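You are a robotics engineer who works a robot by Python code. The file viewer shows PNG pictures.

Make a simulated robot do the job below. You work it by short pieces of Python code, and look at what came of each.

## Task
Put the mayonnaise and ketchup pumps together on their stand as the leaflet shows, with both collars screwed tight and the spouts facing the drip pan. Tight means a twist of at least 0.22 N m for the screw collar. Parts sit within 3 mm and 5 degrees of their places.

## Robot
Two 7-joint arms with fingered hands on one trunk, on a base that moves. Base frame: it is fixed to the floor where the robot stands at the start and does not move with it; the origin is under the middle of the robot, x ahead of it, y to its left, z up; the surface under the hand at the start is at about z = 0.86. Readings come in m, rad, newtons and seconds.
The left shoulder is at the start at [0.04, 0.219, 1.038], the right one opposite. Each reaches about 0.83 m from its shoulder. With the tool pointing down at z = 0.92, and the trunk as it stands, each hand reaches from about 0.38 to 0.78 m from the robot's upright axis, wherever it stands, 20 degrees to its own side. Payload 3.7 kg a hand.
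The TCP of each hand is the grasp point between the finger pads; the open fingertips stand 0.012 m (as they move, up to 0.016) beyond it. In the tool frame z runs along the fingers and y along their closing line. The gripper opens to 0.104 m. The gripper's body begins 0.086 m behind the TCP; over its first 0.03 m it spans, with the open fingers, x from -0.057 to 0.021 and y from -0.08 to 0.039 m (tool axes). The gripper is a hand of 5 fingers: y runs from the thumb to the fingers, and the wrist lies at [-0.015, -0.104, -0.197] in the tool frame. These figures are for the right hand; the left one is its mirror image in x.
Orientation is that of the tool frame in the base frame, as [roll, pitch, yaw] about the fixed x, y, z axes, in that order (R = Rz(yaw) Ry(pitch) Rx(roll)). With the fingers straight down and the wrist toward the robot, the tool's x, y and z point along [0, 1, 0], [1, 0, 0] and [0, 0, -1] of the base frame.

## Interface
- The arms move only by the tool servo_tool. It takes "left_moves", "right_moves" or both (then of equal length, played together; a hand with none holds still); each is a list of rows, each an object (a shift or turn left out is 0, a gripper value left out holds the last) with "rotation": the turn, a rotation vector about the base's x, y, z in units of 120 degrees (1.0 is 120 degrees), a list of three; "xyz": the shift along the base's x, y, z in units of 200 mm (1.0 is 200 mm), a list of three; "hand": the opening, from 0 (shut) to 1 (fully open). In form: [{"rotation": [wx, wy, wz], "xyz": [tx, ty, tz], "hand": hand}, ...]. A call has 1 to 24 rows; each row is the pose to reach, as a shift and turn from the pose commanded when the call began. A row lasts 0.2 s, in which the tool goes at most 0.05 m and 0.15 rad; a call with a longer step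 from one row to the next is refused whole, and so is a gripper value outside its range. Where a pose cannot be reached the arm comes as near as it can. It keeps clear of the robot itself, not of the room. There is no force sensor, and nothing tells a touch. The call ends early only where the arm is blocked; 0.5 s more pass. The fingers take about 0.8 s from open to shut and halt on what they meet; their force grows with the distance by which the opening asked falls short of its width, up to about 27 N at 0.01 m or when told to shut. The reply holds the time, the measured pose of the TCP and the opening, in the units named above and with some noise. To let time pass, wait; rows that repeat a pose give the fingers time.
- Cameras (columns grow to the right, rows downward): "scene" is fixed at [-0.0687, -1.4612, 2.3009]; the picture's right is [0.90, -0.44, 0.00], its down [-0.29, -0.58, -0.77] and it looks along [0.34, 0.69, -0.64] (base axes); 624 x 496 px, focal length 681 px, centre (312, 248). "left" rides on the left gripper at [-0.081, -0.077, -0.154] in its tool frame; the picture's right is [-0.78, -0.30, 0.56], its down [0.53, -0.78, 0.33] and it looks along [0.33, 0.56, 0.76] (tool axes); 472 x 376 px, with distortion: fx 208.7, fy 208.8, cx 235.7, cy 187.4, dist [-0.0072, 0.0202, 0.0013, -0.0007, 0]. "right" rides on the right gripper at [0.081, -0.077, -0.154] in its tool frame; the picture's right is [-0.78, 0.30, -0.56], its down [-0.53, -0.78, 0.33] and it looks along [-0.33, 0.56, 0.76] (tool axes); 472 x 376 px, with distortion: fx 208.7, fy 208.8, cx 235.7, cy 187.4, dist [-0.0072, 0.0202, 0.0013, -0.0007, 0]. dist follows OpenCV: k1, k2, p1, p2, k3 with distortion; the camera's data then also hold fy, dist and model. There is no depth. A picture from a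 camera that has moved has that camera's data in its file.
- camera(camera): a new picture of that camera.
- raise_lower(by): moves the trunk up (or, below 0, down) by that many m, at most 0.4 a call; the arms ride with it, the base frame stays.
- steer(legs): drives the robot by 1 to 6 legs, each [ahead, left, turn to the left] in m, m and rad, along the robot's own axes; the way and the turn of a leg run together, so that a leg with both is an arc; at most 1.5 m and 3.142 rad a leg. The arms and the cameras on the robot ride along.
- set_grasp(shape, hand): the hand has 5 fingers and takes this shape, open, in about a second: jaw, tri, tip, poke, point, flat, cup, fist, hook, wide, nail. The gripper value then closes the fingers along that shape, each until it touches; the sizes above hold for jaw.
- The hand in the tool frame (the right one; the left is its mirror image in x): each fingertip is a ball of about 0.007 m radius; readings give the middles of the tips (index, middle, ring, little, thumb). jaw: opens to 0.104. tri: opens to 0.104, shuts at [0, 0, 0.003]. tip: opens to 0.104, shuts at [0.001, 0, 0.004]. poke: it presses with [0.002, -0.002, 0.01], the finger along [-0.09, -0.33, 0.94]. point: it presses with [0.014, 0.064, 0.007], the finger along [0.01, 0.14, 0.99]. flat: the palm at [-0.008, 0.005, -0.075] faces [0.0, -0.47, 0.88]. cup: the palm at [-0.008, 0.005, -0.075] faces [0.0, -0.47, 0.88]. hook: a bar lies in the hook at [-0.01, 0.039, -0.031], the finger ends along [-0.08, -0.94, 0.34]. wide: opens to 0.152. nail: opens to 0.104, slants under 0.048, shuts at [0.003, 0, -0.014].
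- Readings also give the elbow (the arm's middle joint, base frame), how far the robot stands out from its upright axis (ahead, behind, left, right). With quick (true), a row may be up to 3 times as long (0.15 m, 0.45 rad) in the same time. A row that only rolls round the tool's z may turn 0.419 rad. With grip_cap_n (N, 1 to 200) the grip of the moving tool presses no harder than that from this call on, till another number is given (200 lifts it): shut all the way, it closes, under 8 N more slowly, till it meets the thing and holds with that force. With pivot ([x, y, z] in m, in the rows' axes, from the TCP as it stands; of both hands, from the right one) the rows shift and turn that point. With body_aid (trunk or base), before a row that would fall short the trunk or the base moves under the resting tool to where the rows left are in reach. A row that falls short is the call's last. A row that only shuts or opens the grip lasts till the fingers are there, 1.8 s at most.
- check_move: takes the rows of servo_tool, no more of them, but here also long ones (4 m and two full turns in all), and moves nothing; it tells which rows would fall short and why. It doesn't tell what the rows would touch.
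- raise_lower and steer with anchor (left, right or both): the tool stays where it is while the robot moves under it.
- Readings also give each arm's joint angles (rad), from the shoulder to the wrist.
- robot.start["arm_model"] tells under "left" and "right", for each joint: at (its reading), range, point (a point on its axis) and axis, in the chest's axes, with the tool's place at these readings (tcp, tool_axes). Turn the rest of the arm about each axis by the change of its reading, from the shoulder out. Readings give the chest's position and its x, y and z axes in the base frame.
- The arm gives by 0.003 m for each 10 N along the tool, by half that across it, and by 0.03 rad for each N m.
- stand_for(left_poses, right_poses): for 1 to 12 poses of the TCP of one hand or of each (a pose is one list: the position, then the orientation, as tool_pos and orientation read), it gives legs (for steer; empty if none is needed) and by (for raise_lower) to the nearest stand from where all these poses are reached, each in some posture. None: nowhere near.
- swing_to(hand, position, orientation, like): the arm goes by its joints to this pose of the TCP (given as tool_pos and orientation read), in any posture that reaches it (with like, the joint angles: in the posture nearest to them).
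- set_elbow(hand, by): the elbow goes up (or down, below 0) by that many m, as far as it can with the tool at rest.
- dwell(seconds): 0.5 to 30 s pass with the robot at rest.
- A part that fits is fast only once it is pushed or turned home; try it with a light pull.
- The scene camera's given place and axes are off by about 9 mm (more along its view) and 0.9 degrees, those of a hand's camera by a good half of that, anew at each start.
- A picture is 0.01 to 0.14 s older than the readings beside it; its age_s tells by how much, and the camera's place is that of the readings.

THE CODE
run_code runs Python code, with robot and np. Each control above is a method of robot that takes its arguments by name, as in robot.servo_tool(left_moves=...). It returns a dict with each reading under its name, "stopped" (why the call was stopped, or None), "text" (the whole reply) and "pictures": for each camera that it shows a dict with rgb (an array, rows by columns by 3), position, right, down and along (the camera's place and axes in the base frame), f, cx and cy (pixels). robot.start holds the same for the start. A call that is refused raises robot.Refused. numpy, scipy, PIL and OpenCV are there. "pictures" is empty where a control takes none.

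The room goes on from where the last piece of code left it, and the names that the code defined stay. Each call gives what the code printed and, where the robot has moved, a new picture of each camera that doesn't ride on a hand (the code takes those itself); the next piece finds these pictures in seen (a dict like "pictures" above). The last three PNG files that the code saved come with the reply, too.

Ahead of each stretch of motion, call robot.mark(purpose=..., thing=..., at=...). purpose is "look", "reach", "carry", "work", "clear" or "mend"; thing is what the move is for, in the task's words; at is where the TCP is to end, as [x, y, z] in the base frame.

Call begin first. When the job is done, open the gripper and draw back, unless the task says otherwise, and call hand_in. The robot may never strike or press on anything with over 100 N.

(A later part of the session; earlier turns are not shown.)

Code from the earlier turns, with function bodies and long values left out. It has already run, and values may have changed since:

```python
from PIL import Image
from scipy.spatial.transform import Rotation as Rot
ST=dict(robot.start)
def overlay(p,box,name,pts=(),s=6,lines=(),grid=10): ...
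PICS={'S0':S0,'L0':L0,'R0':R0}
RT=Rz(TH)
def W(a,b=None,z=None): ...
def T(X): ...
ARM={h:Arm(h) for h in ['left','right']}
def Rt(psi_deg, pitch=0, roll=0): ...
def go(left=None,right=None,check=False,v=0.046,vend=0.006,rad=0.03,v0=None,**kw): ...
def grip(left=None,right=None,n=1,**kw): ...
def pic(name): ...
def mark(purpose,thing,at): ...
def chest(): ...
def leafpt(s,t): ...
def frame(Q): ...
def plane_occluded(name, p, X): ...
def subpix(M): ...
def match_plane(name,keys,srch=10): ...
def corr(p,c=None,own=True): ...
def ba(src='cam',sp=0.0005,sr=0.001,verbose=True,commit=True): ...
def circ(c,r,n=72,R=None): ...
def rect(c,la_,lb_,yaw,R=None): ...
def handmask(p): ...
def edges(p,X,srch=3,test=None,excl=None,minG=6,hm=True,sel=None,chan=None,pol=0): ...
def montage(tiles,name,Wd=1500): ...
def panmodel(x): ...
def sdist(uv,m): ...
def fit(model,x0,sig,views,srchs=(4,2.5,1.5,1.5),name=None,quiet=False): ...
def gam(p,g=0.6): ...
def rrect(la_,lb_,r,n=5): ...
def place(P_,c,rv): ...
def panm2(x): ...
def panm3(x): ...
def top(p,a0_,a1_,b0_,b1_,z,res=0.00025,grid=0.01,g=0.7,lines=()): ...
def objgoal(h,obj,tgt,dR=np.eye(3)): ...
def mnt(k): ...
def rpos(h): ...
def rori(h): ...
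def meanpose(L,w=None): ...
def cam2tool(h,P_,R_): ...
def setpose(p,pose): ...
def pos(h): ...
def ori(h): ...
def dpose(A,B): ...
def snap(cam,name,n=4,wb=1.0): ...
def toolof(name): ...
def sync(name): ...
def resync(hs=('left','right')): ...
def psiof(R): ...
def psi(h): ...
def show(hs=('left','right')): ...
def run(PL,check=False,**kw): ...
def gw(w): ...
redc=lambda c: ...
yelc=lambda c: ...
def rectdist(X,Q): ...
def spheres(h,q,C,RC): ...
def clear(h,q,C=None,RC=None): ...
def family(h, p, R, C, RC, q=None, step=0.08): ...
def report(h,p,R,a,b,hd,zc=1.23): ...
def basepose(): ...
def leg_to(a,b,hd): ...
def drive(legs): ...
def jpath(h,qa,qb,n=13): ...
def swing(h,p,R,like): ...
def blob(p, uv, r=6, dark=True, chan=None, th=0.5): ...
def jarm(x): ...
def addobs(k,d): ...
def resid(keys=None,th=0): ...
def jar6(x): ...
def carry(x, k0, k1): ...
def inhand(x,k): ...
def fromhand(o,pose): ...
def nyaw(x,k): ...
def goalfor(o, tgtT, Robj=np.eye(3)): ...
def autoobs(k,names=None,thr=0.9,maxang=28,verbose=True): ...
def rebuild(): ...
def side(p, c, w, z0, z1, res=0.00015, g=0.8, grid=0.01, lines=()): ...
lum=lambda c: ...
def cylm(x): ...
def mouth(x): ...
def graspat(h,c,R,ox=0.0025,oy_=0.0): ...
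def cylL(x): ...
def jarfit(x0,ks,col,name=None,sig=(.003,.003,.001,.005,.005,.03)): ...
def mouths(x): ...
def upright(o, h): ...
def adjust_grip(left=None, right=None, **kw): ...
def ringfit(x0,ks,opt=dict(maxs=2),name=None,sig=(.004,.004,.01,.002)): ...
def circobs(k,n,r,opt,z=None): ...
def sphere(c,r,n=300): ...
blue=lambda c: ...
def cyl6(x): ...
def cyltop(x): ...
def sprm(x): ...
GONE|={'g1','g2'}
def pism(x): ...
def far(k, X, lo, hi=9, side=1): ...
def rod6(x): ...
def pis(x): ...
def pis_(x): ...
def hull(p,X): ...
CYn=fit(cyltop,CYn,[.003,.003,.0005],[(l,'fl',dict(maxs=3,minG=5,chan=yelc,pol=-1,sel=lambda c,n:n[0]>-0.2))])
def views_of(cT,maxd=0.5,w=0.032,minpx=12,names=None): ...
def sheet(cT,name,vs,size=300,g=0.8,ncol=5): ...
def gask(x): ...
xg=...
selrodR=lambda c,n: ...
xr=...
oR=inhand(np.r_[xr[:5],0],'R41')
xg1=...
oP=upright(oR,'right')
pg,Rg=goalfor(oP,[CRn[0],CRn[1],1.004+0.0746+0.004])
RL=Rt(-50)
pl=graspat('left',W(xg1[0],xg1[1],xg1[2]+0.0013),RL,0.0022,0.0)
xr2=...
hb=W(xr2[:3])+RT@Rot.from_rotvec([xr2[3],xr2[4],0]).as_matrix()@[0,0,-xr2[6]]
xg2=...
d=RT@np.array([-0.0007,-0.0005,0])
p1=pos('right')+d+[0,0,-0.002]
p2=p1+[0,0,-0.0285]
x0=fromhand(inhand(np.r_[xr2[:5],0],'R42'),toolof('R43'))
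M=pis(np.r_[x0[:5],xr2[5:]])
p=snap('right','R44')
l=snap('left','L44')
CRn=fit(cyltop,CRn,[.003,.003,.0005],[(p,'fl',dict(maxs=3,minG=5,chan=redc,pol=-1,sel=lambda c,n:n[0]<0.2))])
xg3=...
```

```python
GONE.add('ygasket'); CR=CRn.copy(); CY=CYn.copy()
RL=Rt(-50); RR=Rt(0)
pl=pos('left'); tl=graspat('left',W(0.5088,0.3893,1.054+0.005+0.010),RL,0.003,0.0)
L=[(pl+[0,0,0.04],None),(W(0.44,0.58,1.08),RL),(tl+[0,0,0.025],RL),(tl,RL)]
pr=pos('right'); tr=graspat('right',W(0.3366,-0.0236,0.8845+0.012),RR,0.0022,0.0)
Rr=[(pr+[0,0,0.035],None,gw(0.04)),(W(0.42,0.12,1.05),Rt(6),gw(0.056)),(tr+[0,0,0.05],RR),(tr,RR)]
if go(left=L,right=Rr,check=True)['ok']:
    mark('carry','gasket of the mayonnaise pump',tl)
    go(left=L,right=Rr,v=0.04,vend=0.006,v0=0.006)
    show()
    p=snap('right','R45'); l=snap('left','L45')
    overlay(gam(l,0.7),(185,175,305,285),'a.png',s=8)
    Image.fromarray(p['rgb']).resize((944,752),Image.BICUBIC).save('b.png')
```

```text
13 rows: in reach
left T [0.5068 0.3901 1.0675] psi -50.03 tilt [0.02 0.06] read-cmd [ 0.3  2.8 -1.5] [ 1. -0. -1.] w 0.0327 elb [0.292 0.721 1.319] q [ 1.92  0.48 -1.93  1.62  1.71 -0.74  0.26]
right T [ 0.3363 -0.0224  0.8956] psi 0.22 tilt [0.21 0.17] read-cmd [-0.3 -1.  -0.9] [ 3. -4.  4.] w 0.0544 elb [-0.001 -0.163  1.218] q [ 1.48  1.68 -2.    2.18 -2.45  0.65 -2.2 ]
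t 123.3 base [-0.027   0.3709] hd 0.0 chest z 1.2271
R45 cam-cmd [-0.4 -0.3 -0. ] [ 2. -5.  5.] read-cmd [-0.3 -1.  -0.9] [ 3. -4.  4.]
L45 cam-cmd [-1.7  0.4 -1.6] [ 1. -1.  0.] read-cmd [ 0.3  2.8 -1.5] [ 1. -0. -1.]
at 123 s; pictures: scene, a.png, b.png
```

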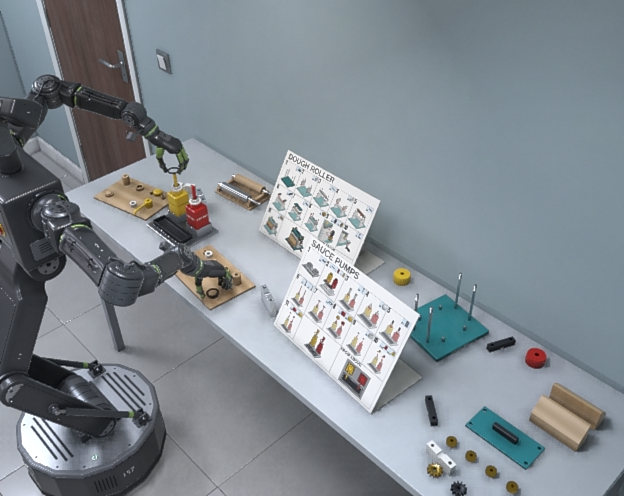

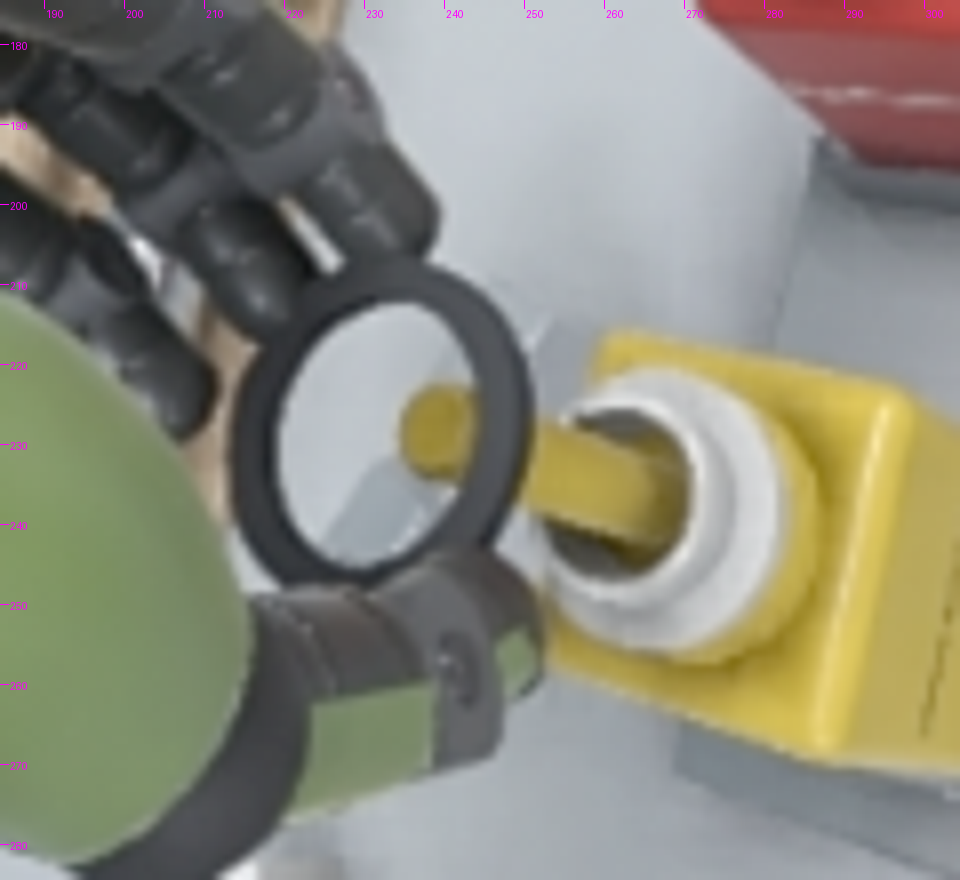

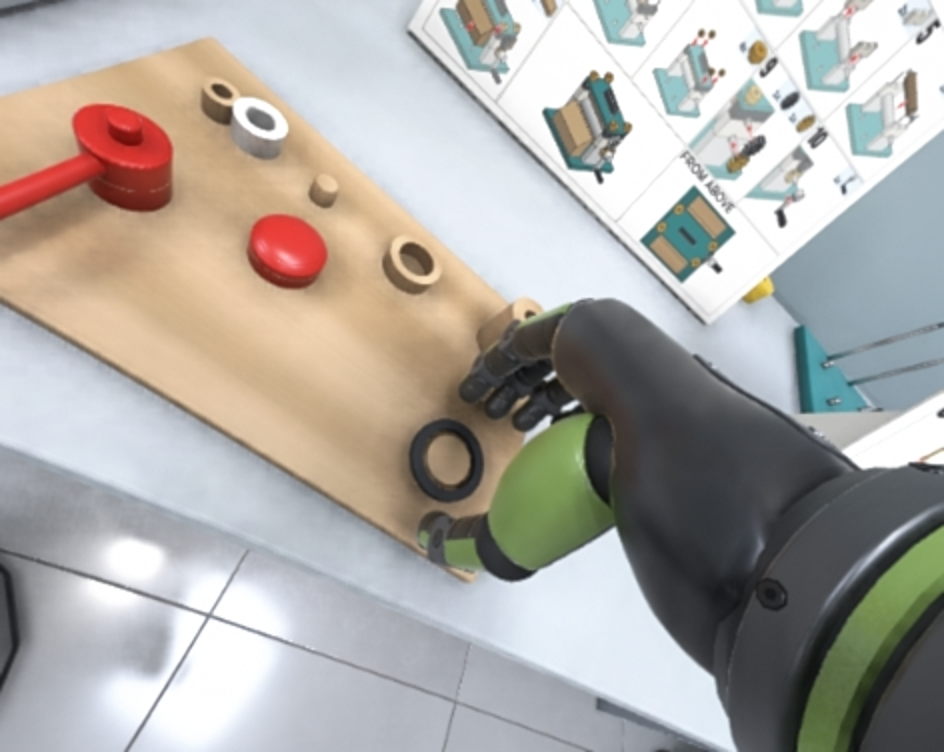

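```python
l=pic('L45'); p=pic('R45')
def gas6(x):
    f=lambda P_:place(P_,W(x[:3]),[x[3],x[4],0])
    return {'out':f(np.r_[circ([0,0,0],0.0201),circ([0,0,-x[6]],0.0201)]),'itop':f(circ([0,0,0],x[5])),'ibot':f(circ([0,0,-x[6]],x[5]))}
o=inhand(np.r_[xg3[:3],0,0,0],'L44'); x0=fromhand(o,toolof('L45'))
def gviews(q,sg):
    return [(q,'out',dict(maxs=2,minG=6,chan=lum,pol=-1,hm=False,sel=lambda c,n:(sg*n[0]>0.55 and c[1]<240) or (sg*n[0]<-0.7 and 222<c[1]<244))),
            (q,'itop',dict(maxs=2,minG=6,chan=lum,pol=1,hm=False,sel=lambda c,n:sg*n[0]>0.1)),(q,'ibot',dict(maxs=2,minG=6,chan=lum,pol=1,hm=False,sel=lambda c,n:sg*n[0]<-0.1))]
xh=fit(gas6,np.r_[x0[:5],0.015,0.0034],[.002,.002,.001,.05,.05,.001,.001],gviews(l,1),name='a.png')
oG=inhand(np.r_[xh[:5],0],'L45'); print(oG[0],np.rad2deg(xh[3:5]))
CYn=fit(cyltop,CY,[.003,.003,.0005],[(l,'fl',dict(maxs=3,minG=5,chan=yelc,pol=-1,sel=lambda c,n:n[0]>-0.2))])
xg1=fit(gask,np.r_[0.3366,-0.0236,xg[2:7],0.3366,-0.0236],[.003,.003,.0003,.0002,.0002,.0002,.0003,.003,.003],[(p,'out',dict(maxs=3,minG=6,chan=lum,pol=-1)),(p,'boss',dict(maxs=2,minG=6,chan=lum,pol=1))],name='c.png')
print(inhand(np.r_[xg1[:3],0,0,0],'R45')[0])
```

```text
fit [ 0.5084  0.391   1.0662 -0.0013  0.0105  0.015   0.0036] 
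 +- [0.0007 0.0001 0.0008 0.0122 0.0104 0.0002 0.0004]
   [('L45', 'out', 56, 0.09), ('L45', 'itop', 45, 0.1), ('L45', 'ibot', 44, 0.06)]
[ 0.0035 -0.0005  0.0018] [-0.0717  0.6017]
fit [0.5081 0.3891 1.0044] 
 +- [0.0002 0.0001 0.0005]
   [('L45', 'fl', 59, 0.07)]
fit [ 0.3368 -0.0228  0.8834  0.0202  0.0034  0.0121  0.8829  0.3368 -0.0228] 
 +- [0.0002 0.0002 0.0003 0.0001 0.0002 0.0001 0.0003 0.0002 0.0002]
   [('R45', 'out', 115, 0.06), ('R45', 'boss', 72, 0.07)]
[-0.001   0.0004  0.0128]
at 123 s; pictures: a.png, c.png
```

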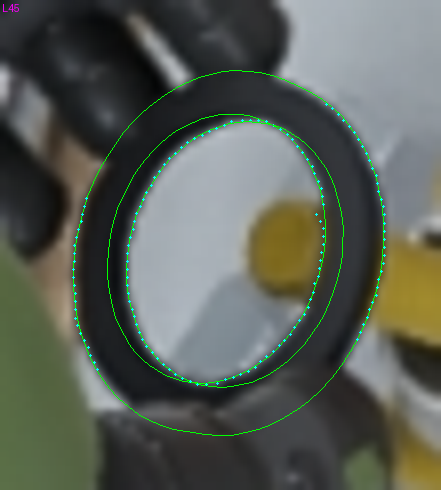

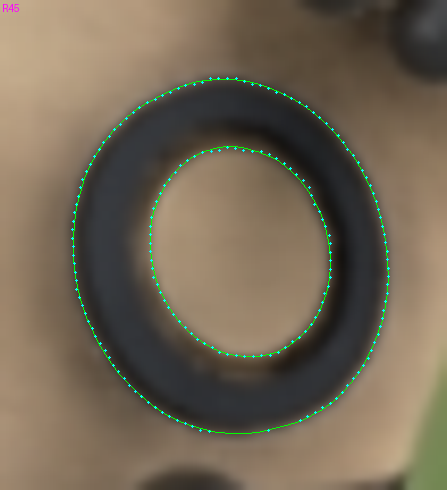

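```python
sync('L45'); sync('R45')
oGu=(oG[0],(ori('left')).T@RT)
pg,Rg=goalfor(upright((oG[0],inhand(np.r_[xh[:3],0.5*xh[3:5],0],'L45')[1]),'left'),[CYn[0],CYn[1],1.004+0.0036+0.003])
RR=Rt(0); pr=graspat('right',W(xg1[0],xg1[1],xg1[2]+0.0013),RR,0.0028,0.0)
print(T(pg),psiof(Rg),T(pr))
mark('carry','gasket of the mayonnaise pump',pg+[0,0,-0.013])
go(left=[(pg+[0,0,0.04],Rg),(pg,Rg)],right=[(pr,RR,gw(0.050))],v=0.015,vend=0.004,v0=0.005,rad=0.01)
show(); p=snap('right','R46'); l=snap('left','L46')
overlay(gam(l,0.7),(195,190,285,270),'a.png',s=11,lines=[circ(W(CYn),0.012),circ(W(CYn),0.014)])
xg2=fit(gask,xg1,[.003,.003,.0003,.0002,.0002,.0002,.0003,.003,.003],[(p,'out',dict(maxs=3,minG=6,chan=lum,pol=-1)),(p,'boss',dict(maxs=2,minG=6,chan=lum,pol=1))])
print(inhand(np.r_[xg2[:3],0,0,0],'R46')[0])
overlay(gam(p,0.7),(180,175,280,285),'b.png',s=6)
```

```text
[0.5058 0.3865 1.0123] -50.00371606320544 [ 0.3368 -0.02    0.8847]
left T [0.5067 0.3868 1.0114] psi -50.03 tilt [0.02 0.06] read-cmd [ 0.9  0.3 -0.9] [-0.  5. -0.] w 0.0332 elb [0.298 0.713 1.298] q [ 1.83  0.45 -2.    1.62  1.59 -0.63  0.33]
right T [ 0.3364 -0.0203  0.8844] psi -0.24 tilt [0.15 0.11] read-cmd [-0.4 -0.4 -0.3] [ 2. -3. -4.] w 0.0504 elb [ 0.004 -0.163  1.219] q [ 1.46  1.65 -2.03  2.17 -2.52  0.64 -2.12]
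t 124.8 base [-0.027   0.3709] hd 0.0 chest z 1.227
R46 cam-cmd [0.  0.3 2. ] [ 3. -3. -4.] read-cmd [-0.4 -0.4 -0.3] [ 2. -3. -4.]
L46 cam-cmd [ 1.9 -1.   0.4] [1. 3. 2.] read-cmd [ 0.9  0.3 -0.9] [-0.  5. -0.]
fit [ 0.3357 -0.0226  0.8833  0.02    0.0034  0.012   0.8829  0.3356 -0.0225] 
 +- [0.0002 0.0002 0.0003 0.0001 0.0002 0.0001 0.0003 0.0002 0.0002]
   [('R46', 'out', 96, 0.08), ('R46', 'boss', 74, 0.08)]
[-0.0026 -0.001   0.0019]
at 125 s; pictures: scene, a.png, b.png
```

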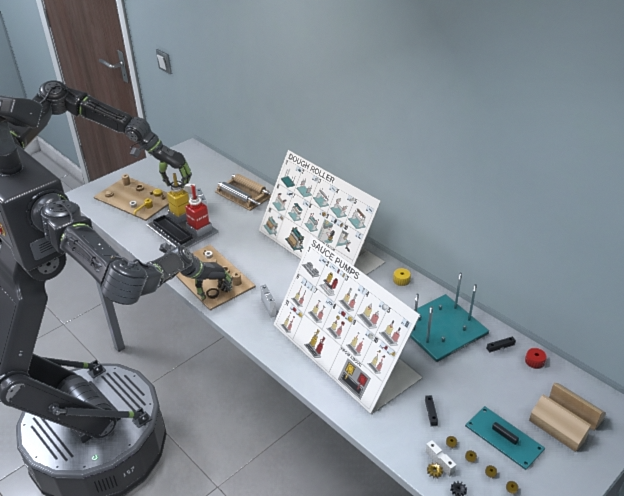

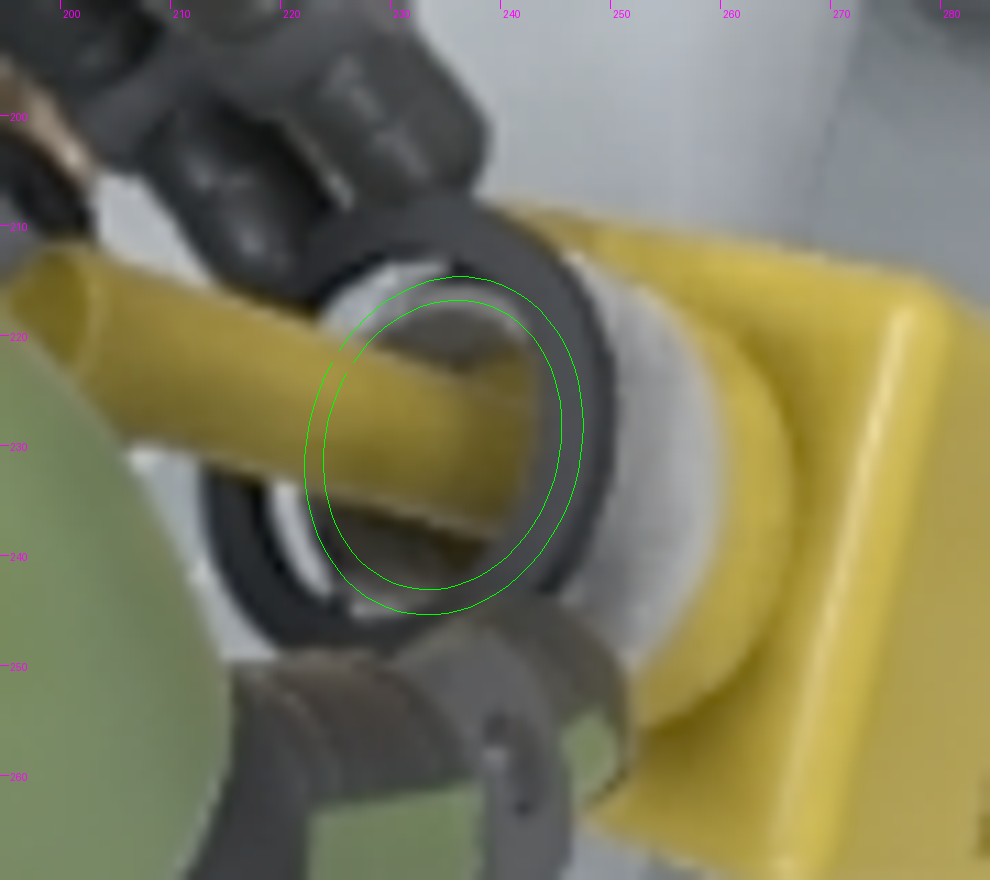

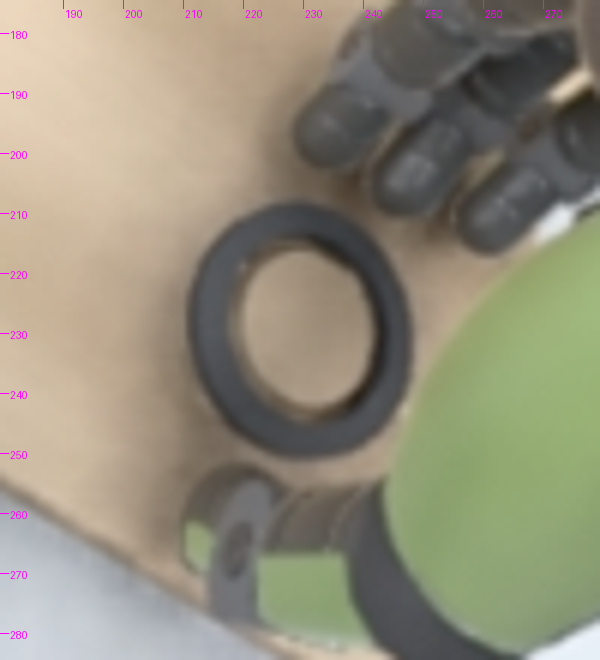

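```python
l=pic('L46')
CYn=fit(cyltop,CYn,[.003,.003,.0005],[(l,'fl',dict(maxs=3,minG=5,chan=yelc,pol=-1,sel=lambda c,n:c[0]>247 and n[0]>0)),(l,'hole',dict(maxs=2,minG=5,chan=lum,pol=-1,hm=False,sel=lambda c,n:(n[1]<-0.5 and 229<c[0]<240) or (n[0]<0 and 236<c[1] and c[0]<228)))],name='a.png')
print(fromhand(oG,toolof('L46')))
```

```text
fit [0.5075 0.3901 1.0045] 
 +- [0.0003 0.0002 0.0005]
   [('L46', 'fl', 45, 0.06), ('L46', 'hole', 12, 0.59)]
[ 0.5091  0.3889  1.0104 -0.0005  0.0079  0.0006]
at 125 s; pictures: a.png
```

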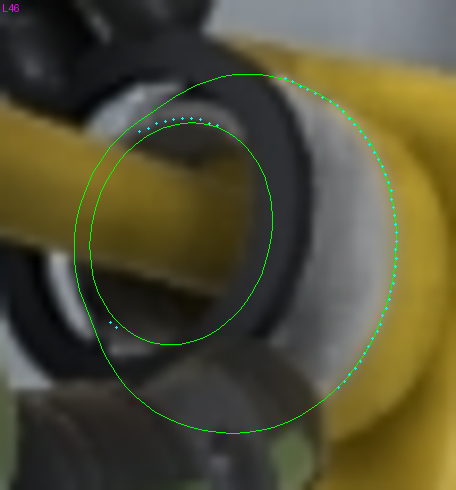

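```python
d=RT@np.array([-0.0013,0.0008,0]); p1=pos('left')+d+[0,0,-0.001]; p2=p1+[0,0,-0.0115]
mark('carry','gasket of the mayonnaise pump',p2)
go(left=[(p1,None),(p2,None)],v=0.004,vend=0.002,rad=0.001,v0=0.002)
show(['left']); l=snap('left','L47')
x0=fromhand(oG,toolof('L47')); print(x0); M=gas6(np.r_[x0[:5],xh[5:]])
overlay(gam(l,0.7),(185,190,275,270),'a.png',s=11,lines=[circ(W(CYn),0.012),hull(l,M['out'])])
```

```text
left T [0.5032 0.3862 1.001 ] psi -50.03 tilt [0.15 0.08] read-cmd [-1.3 -1.   1.2] [ 0.  3. -0.] w 0.0327 elb [0.302 0.715 1.29 ] q [ 1.81  0.45 -2.01  1.63  1.55 -0.61  0.36]
t 126.1 base [-0.027   0.3709] hd 0.0 chest z 1.227
L47 cam-cmd [ 0.5 -2.1  0.2] [-0.  4. -1.] read-cmd [-1.3 -1.   1.2] [ 0.  3. -0.]
[ 0.5066  0.3888  0.9986 -0.0005  0.0077 -0.0005]
at 126 s; pictures: scene, a.png
```

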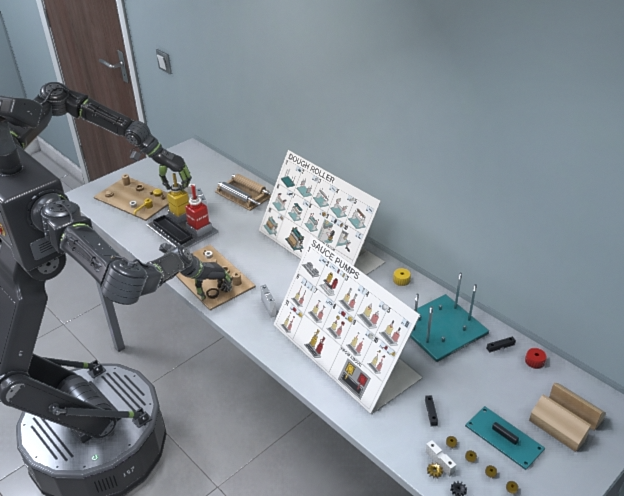

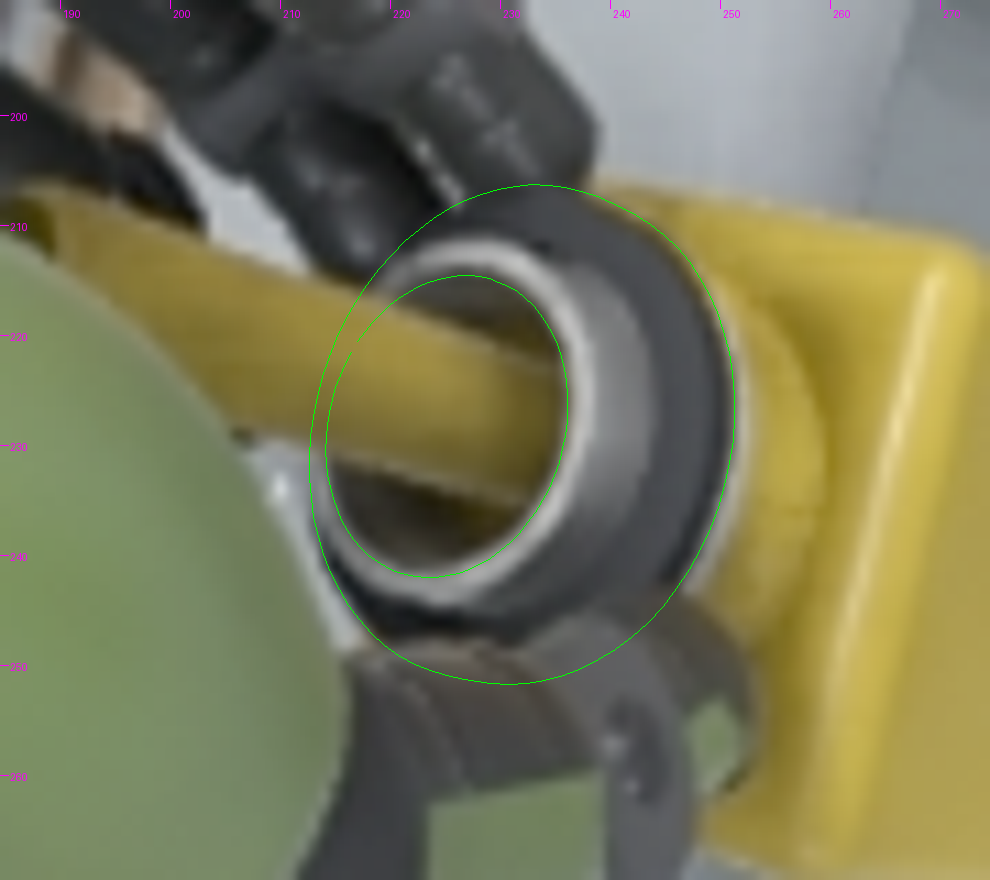

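```python
mark('reach','gasket of the ketchup pump',pos('right'))
grip(left=gw(0.056),right=0,grip_cap_n=6)
show(); p=snap('right','R48'); l=snap('left','L48')
xg3=fit(gask,xg2,[.003,.003,.0003,.0002,.0002,.0002,.0003,.003,.003],[(p,'out',dict(maxs=3,minG=6,chan=lum,pol=-1)),(p,'boss',dict(maxs=2,minG=6,chan=lum,pol=1))])
print(inhand(np.r_[xg3[:3],0,0,0],'R48')[0]); print(np.array(ST['right_fingertips']).reshape(-1,3))
overlay(gam(p,0.7),(180,175,280,285),'b.png',s=6)
overlay(gam(l,0.7),(185,190,275,270),'a.png',s=8)
```

```text
left T [0.504  0.3862 0.9988] psi -50.03 tilt [0.02 0.06] read-cmd [-0.5 -1.1 -1. ] [-0.  5. -0.] w 0.0554 elb [0.299 0.715 1.29 ] q [ 1.81  0.45 -2.01  1.63  1.55 -0.61  0.36]
right T [ 0.3364 -0.02    0.8845] psi -0.24 tilt [0.21 0.11] read-cmd [-0.4 -0.  -0.2] [ 2. -4. -4.] w 0.0336 elb [ 0.004 -0.163  1.219] q [ 1.46  1.65 -2.03  2.17 -2.52  0.64 -2.12]
t 127.6 base [-0.027   0.3709] hd 0.0 chest z 1.227
R48 cam-cmd [0.1 0.6 2.2] [ 3. -3. -4.] read-cmd [-0.4 -0.  -0.2] [ 2. -4. -4.]
L48 cam-cmd [-0.3 -3.   0.6] [-1.  5. -1.] read-cmd [-0.5 -1.1 -1. ] [-0.  5. -0.]
fit [ 0.3359 -0.0234  0.8833  0.02    0.0034  0.012   0.8829  0.336  -0.0227] 
 +- [0.0003 0.0002 0.0003 0.0001 0.0002 0.0001 0.0003 0.0002 0.0002]
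   [('R48', 'out', 44, 0.05), ('R48', 'boss', 74, 0.07)]
[-0.0036 -0.0008  0.002 ]
[[ 0.0064  0.0222  0.0043]
 [-0.0105  0.0232  0.0045]
 [-0.0269  0.0177  0.0004]
 [-0.0428  0.0212 -0.0124]
 [-0.0002 -0.0271  0.003 ]]
at 128 s; pictures: scene, b.png, a.png
```

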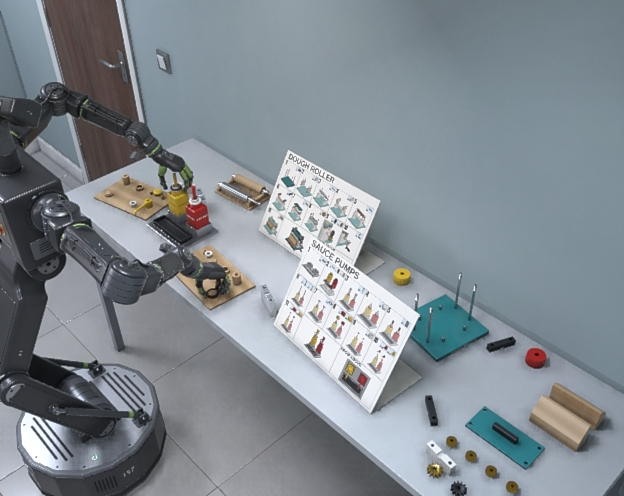

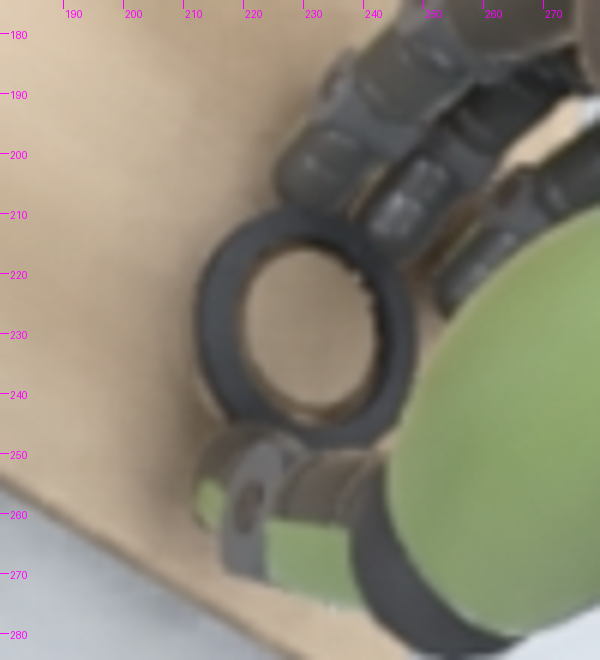

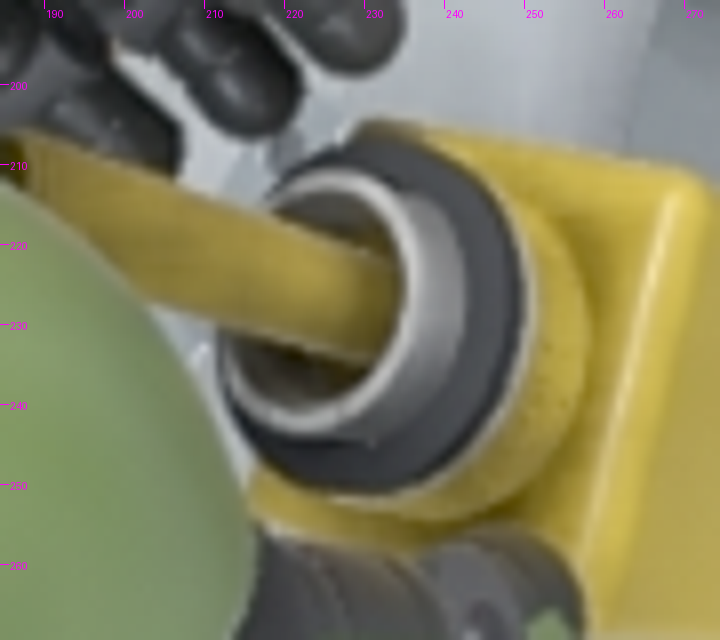

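```python
print(ST['stands out'], ST['trunk travel left (down, up)'])
C,RC=chest(); print(T(C))
for h in ('left','right'):
    q=np.array(ST[h+'_joint angles']); t,_,Ps,As=ARM[h].fk(q); print(h,np.round(Ps,3).tolist()); print(np.round(ARM[h].lim,2).tolist())
    print(np.linalg.norm(Ps[3]-Ps[1]),np.linalg.norm(Ps[5]-Ps[3]),np.linalg.norm(t-Ps[5]))
YC=np.array([0.8128,-0.3798,0.882]); RCo=np.array([0.8133,-0.8612,0.882])
for a in (0.09,0.12):
  for psi in (-30,0,30,60):
    print(a,psi,'L',report('left',W(YC),Rt(psi),a,-0.62,0,1.227))
  for psi in (-30,0,20):
    print(a,psi,'R',report('right',W(RCo),Rt(psi),a,-0.62,0,1.227))
```

```text
[0.602, 0.292, 0.415, 0.604] [-0.465, 0.006]
[-0.0257  0.3717  1.227 ]
left [[0.04, 0.148, 0.001], [0.04, 0.217, 0.001], [0.123, 0.258, 0.022], [0.326, 0.34, 0.063], [0.385, 0.269, 0.036], [0.472, 0.103, -0.03], [0.494, 0.077, -0.074]]
[[-1.15, 2.97], [-0.4, 2.57], [-2.57, 2.57], [0.03, 2.51], [-2.86, 2.86], [-2.01, 2.01], [-3.0, 3.0]]
0.31787113256080907 0.2934911047043395 0.22376348324035314
right [[0.04, -0.153, 0.0], [0.04, -0.221, 0.0], [0.032, -0.316, 0.001], [0.032, -0.539, -0.009], [0.11, -0.509, -0.056], [0.256, -0.407, -0.145], [0.29, -0.407, -0.189]]
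[[-1.15, 2.97], [-0.4, 2.57], [-2.57, 2.57], [0.03, 2.51], [-2.86, 2.86], [-2.01, 2.01], [-3.0, 3.0]]
0.3178718602339882 0.29350211528776127 0.22373245056083443
0.09 -30 L unreachable
0.09 0 L best (np.float64(-0.01), 'elbow') elbz 1.20 q [ 1.5  0.2 -2.5  0.5  2.3 -0.5  0.2] | all elbz 1.09..1.20 good None
0.09 30 L best (np.float64(-0.016), 'elbow') elbz 1.19 q [ 1.5  0.1 -2.5  0.4  1.8 -0.7  1.1] | all elbz 1.10..1.19 good None
0.09 60 L unreachable
0.09 -30 R best (np.float64(0.139), 'elbow') elbz 1.16 q [ 1.4  0.2 -1.8  0.4 -2.   0.9 -2.1] | all elbz 1.12..1.19 good (np.float64(1.12), np.float64(1.19))
0.09 0 R best (np.float64(0.185), 'elbow') elbz 1.16 q [ 1.4  0.3 -1.8  0.5 -1.6  0.6 -2.8] | all elbz 1.11..1.20 good (np.float64(1.11), np.float64(1.2))
0.09 20 R best (np.float64(0.154), 'elbow') elbz 1.15 q [ 1.4  0.2 -2.3  0.1 -0.4  0.7  2.5] | all elbz 1.15..1.15 good (np.float64(1.15), np.float64(1.15))
0.12 -30 L best (np.float64(-0.005), 'wrist') elbz 1.19 q [ 1.5 -0.1  2.3  0.6 -1.4 -0.9 -1.3] | all elbz 1.08..1.20 good None
0.12 0 L best (np.float64(0.013), 'elbow') elbz 1.23 q [ 1.6  0.3 -2.5  0.9  1.8 -0.4  0.7] | all elbz 1.04..1.23 good None
0.12 30 L best (np.float64(0.016), 'elbow') elbz 1.23 q [ 1.6  0.2 -2.5  0.8  1.6 -0.7  1.4] | all elbz 1.05..1.23 good (np.float64(1.23), np.float64(1.23))
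0.12 60 L best (np.float64(-0.02), 'elbow') elbz 1.17 q [ 1.4 -0.  -2.5  0.3  1.8 -1.1  1.5] | all elbz 1.13..1.17 good None
0.12 -30 R best (np.float64(0.179), 'elbow') elbz 1.17 q [ 1.4  0.4 -1.8  0.8 -2.2  1.  -1.8] | all elbz 1.09..1.23 good (np.float64(1.09), np.float64(1.23))
0.12 0 R best (np.float64(0.219), 'elbow') elbz 1.16 q [ 1.4  0.5 -1.7  0.9 -2.   0.7 -2.5] | all elbz 1.06..1.23 good (np.float64(1.06), np.float64(1.23))
0.12 20 R best (np.float64(0.226), 'elbow') elbz 1.19 q [ 1.5  0.4 -2.   0.7 -1.1  0.5  3. ] | all elbz 1.19..1.22 good (np.float64(1.19), np.float64(1.22))
at 128 s; pictures: none, as the robot has not moved
```

```python
s=snap('scene','S48')
for k in ('S0','S1','S4','S6','S7','S8','S12','S15','S21','S22'):
    st=PICS[k].get('st'); 
    if st: print(k,np.round(T(np.array(st['chest position'])),3),np.round(st['robot x, y, heading'],3),st['stands out'])
b0=np.array([-0.027,0.371])
Ls=[[W(b0[0]+x,b0[1]+y,z) for z in (0.82,0.86,1.0)] for x,y in ((0.1,0),(0.15,0),(0.1,-0.1),(0.0,-0.1))]
overlay(gam(s,0.6),(0,80,220,480),'a.png',s=3,lines=Ls,grid=20)
```

```text
S0 [-0.     0.003  1.038] [ 0.001 -0.002  0.002] [0.497, 0.41, 0.582, 0.29]
S1 [-0.001 -0.003  1.037] [ 0.001 -0.002  0.002] [0.59, 0.409, 0.509, 0.598]
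S4 [-0.001  0.001  1.038] [ 0.001 -0.002  0.002] [0.536, 0.41, 0.582, 0.597]
S6 [0.001 0.001 1.038] [ 0.001 -0.002  0.002] [0.536, 0.41, 0.602, 0.597]
S7 [ 0.093 -0.639  1.227] [ 0.279 -0.585  0.308] [0.537, 0.295, 0.604, 0.595]
S8 [ 0.096 -0.641  1.226] [ 0.279 -0.585  0.308] [0.649, 0.293, 0.413, 0.532]
S12 [-0.024  0.371  1.228] [-0.137  0.346  0.305] [0.604, 0.293, 0.409, 0.534]
S15 [-0.024  0.373  1.226] [-0.137  0.346  0.305] [0.603, 0.294, 0.584, 0.437]
S21 [-0.025  0.372  1.229] [-0.137  0.346  0.305] [0.59, 0.291, 0.567, 0.428]
S22 [-0.025  0.373  1.229] [-0.137  0.346  0.305] [0.587, 0.291, 0.567, 0.423]
at 128 s; pictures: a.png
```

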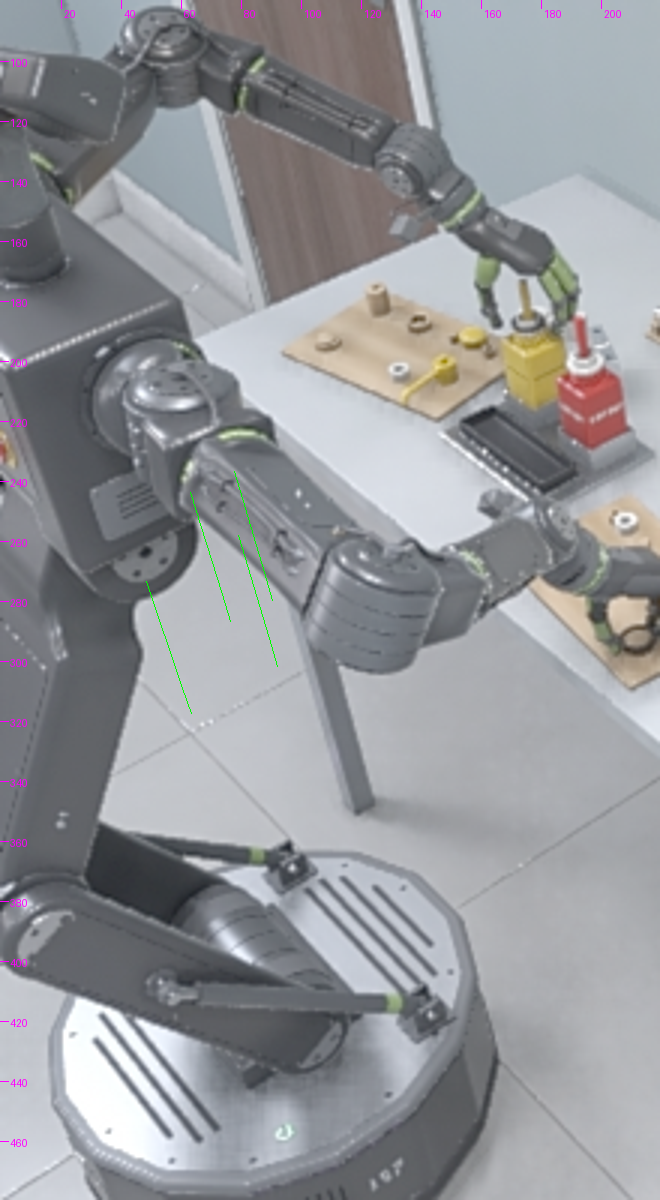

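```python
for a in (0.16,0.19):
  for b in (-0.62,-0.55):
    for psi in (-30,0,20,40):
      print(a,b,psi,'L',report('left',W(YC),Rt(psi),a,b,0,1.227))
    for psi in (-30,0):
      print(a,b,psi,'R',report('right',W(RCo),Rt(psi),a,b,0,1.227))
s0=pic('S7'); 
Image.fromarray(gam(s0,0.7)['rgb']).resize((1248,992),Image.BICUBIC).save('a.png')
```

```text
0.16 -0.62 -30 L best (np.float64(-0.005), 'wrist') elbz 1.24 q [ 1.7  0.5 -2.5  1.   2.8 -0.4 -0.7] | all elbz 1.03..1.24 good None
0.16 -0.62 0 L best (np.float64(0.032), 'elbow') elbz 1.26 q [ 1.7  0.4 -2.5  1.2  1.4 -0.4  1.1] | all elbz 1.00..1.26 good (np.float64(1.24), np.float64(1.26))
0.16 -0.62 20 L best (np.float64(0.038), 'elbow') elbz 1.26 q [ 1.7  0.4 -2.5  1.2  1.3 -0.6  1.5] | all elbz 1.00..1.26 good (np.float64(1.23), np.float64(1.26))
0.16 -0.62 40 L best (np.float64(0.044), 'elbow') elbz 1.25 q [ 1.7  0.3 -2.5  1.1  1.4 -0.8  1.8] | all elbz 1.02..1.25 good (np.float64(1.22), np.float64(1.25))
0.16 -0.62 -30 R best (np.float64(0.2), 'fore') elbz 1.19 q [ 1.5  0.5 -1.9  1.1 -2.2  1.  -1.6] | all elbz 1.07..1.25 good (np.float64(1.07), np.float64(1.25))
0.16 -0.62 0 R best (np.float64(0.232), 'cam') elbz 1.22 q [ 1.6  0.5 -2.2  1.2 -1.9  0.6 -2.1] | all elbz 1.02..1.26 good (np.float64(1.02), np.float64(1.26))
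0.16 -0.55 -30 L best (np.float64(-0.005), 'wrist') elbz 1.25 q [ 1.7  0.3 -2.5  1.   2.6 -0.3 -0.4] | all elbz 1.02..1.25 good None
0.16 -0.55 0 L best (np.float64(0.035), 'wrist') elbz 1.26 q [ 1.7  0.3 -2.5  1.2  1.3 -0.5  1.3] | all elbz 1.00..1.26 good (np.float64(1.23), np.float64(1.26))
0.16 -0.55 20 L best (np.float64(0.042), 'elbow') elbz 1.26 q [ 1.7  0.2 -2.5  1.1  1.3 -0.7  1.6] | all elbz 1.01..1.26 good (np.float64(1.23), np.float64(1.26))
0.16 -0.55 40 L best (np.float64(0.042), 'elbow') elbz 1.25 q [ 1.7  0.1 -2.5  1.   1.4 -0.9  1.8] | all elbz 1.03..1.25 good (np.float64(1.21), np.float64(1.25))
0.16 -0.55 -30 R best (np.float64(0.184), 'elbow') elbz 1.20 q [ 1.5  0.6 -2.   1.1 -2.1  0.9 -1.7] | all elbz 1.06..1.25 good (np.float64(1.06), np.float64(1.25))
0.16 -0.55 0 R best (np.float64(0.217), 'elbow') elbz 1.17 q [ 1.4  0.7 -1.7  1.1 -2.   0.7 -2.5] | all elbz 1.05..1.25 good (np.float64(1.05), np.float64(1.25))
0.19 -0.62 -30 L best (np.float64(-0.005), 'wrist') elbz 1.26 q [ 1.7  0.5 -2.5  1.2  2.5 -0.3 -0.5] | all elbz 1.00..1.26 good None
0.19 -0.62 0 L best (np.float64(0.035), 'wrist') elbz 1.27 q [ 1.8  0.5 -2.5  1.3  1.1 -0.4  1.3] | all elbz 0.98..1.27 good (np.float64(1.23), np.float64(1.27))
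0.19 -0.62 20 L best (np.float64(0.05), 'elbow') elbz 1.27 q [ 1.8  0.4 -2.5  1.3  1.1 -0.7  1.7] | all elbz 0.98..1.27 good (np.float64(1.23), np.float64(1.27))
0.19 -0.62 40 L best (np.float64(0.057), 'elbow') elbz 1.26 q [ 1.7  0.3 -2.5  1.3  1.2 -0.9  1.9] | all elbz 0.99..1.26 good (np.float64(1.22), np.float64(1.26))
0.19 -0.62 -30 R best (np.float64(0.208), 'fore') elbz 1.19 q [ 1.5  0.6 -1.9  1.3 -2.3  1.1 -1.5] | all elbz 1.06..1.27 good (np.float64(1.06), np.float64(1.27))
0.19 -0.62 0 R best (np.float64(0.232), 'cam') elbz 1.27 q [ 1.8  0.5 -2.5  1.3 -2.   0.4 -1.8] | all elbz 1.00..1.27 good (np.float64(1.0), np.float64(1.27))
0.19 -0.55 -30 L best (np.float64(-0.005), 'wrist') elbz 1.26 q [ 1.7  0.4 -2.5  1.2  2.2 -0.2 -0. ] | all elbz 1.00..1.26 good None
0.19 -0.55 0 L best (np.float64(0.035), 'wrist') elbz 1.27 q [ 1.8  0.3 -2.5  1.3  1.1 -0.5  1.5] | all elbz 0.98..1.27 good (np.float64(1.22), np.float64(1.27))
0.19 -0.55 20 L best (np.float64(0.059), 'hand') elbz 1.27 q [ 1.8  0.3 -2.5  1.3  1.2 -0.7  1.8] | all elbz 0.99..1.27 good (np.float64(1.22), np.float64(1.27))
0.19 -0.55 40 L best (np.float64(0.064), 'elbow') elbz 1.27 q [ 1.7  0.2 -2.5  1.2  1.4 -0.9  2. ] | all elbz 1.00..1.27 good (np.float64(1.21), np.float64(1.27))
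0.19 -0.55 -30 R best (np.float64(0.196), 'fore') elbz 1.20 q [ 1.5  0.7 -1.9  1.3 -2.2  1.  -1.6] | all elbz 1.05..1.27 good (np.float64(1.05), np.float64(1.27))
0.19 -0.55 0 R best (np.float64(0.217), 'upper') elbz 1.20 q [ 1.5  0.8 -1.9  1.3 -2.   0.6 -2.3] | all elbz 1.02..1.26 good (np.float64(1.02), np.float64(1.26))
at 128 s; pictures: a.png
```

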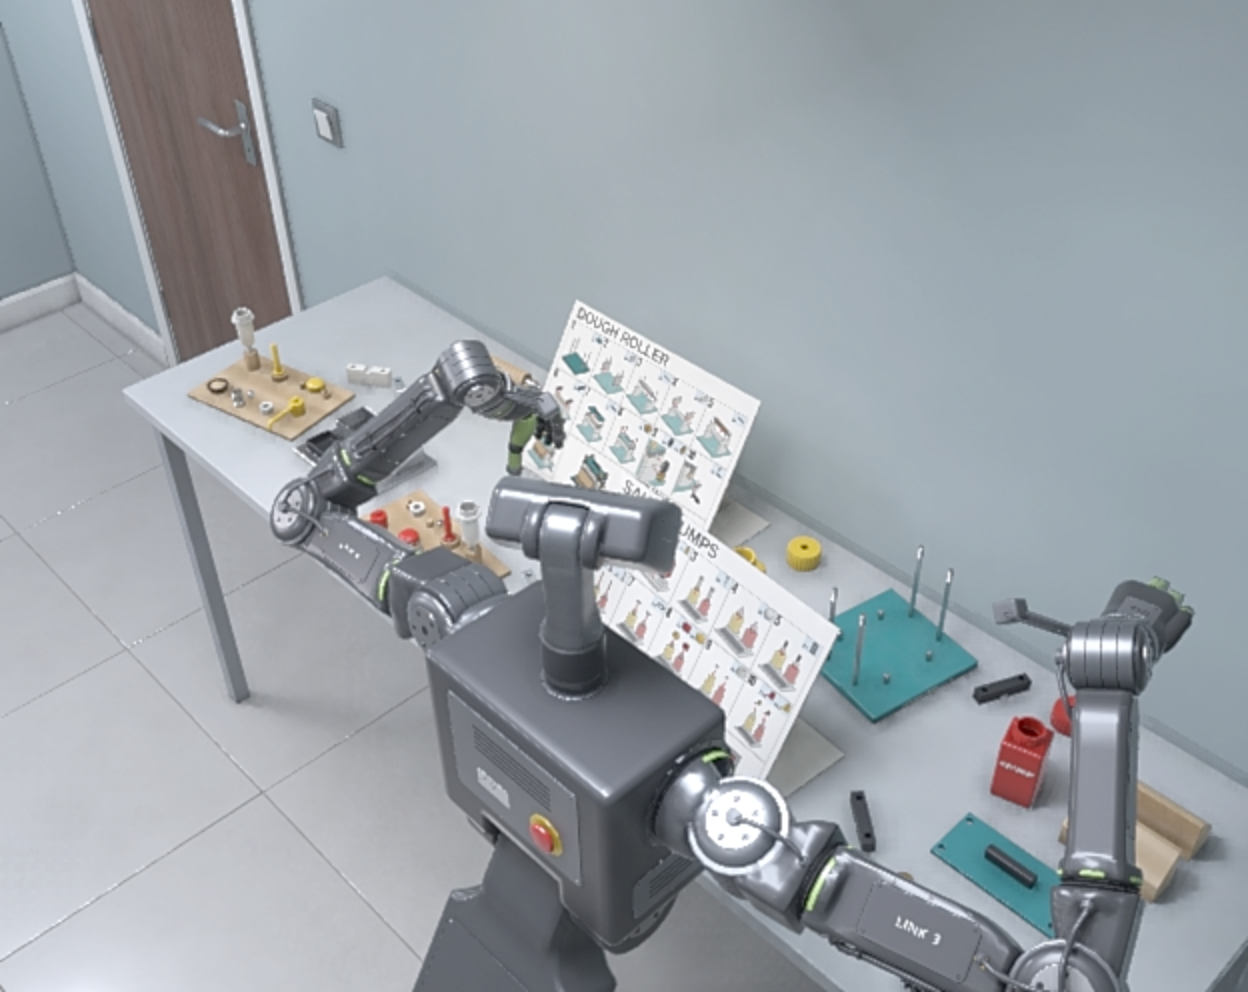

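```python
for k in ('L7','R7','L8','R8','L9','R9','L10','R10','L11','R11'):
    q=pic(k); print(k,np.round(T(q['position']),3),np.round(RT.T@q['along'],2))
def big(k,name,g=0.8,lines=()):
    overlay(gam(pic(k),g),(0,0,472,376),name,s=2,lines=lines,grid=50)
ln=[[W(0.87,b,0.861) for b in np.linspace(-1.1,-0.2,20)]]
big('R7','a.png',lines=ln); big('L8','b.png',lines=ln); big('R8','c.png',lines=ln)
```

```text
L7 [ 0.366 -0.315  1.335] [ 0.44  0.47 -0.76]
R7 [ 0.412 -0.942  1.395] [ 0.86 -0.16 -0.48]
L8 [ 0.725 -0.478  1.24 ] [-0.28  0.58 -0.76]
R8 [ 0.566 -0.818  1.202] [ 0.63 -0.17 -0.76]
L9 [ 0.726 -0.481  1.1  ] [-0.25  0.59 -0.76]
R9 [ 0.563 -0.81   1.11 ] [ 0.63 -0.17 -0.76]
L10 [ 0.726 -0.48   1.1  ] [-0.25  0.59 -0.76]
R10 [ 0.563 -0.81   1.109] [ 0.63 -0.17 -0.76]
L11 [ 0.555 -0.643  1.392] [ 0.55  0.33 -0.77]
R11 [ 0.521 -0.805  1.401] [ 0.56 -0.33 -0.76]
at 128 s; pictures: a.png, b.png, c.png
```

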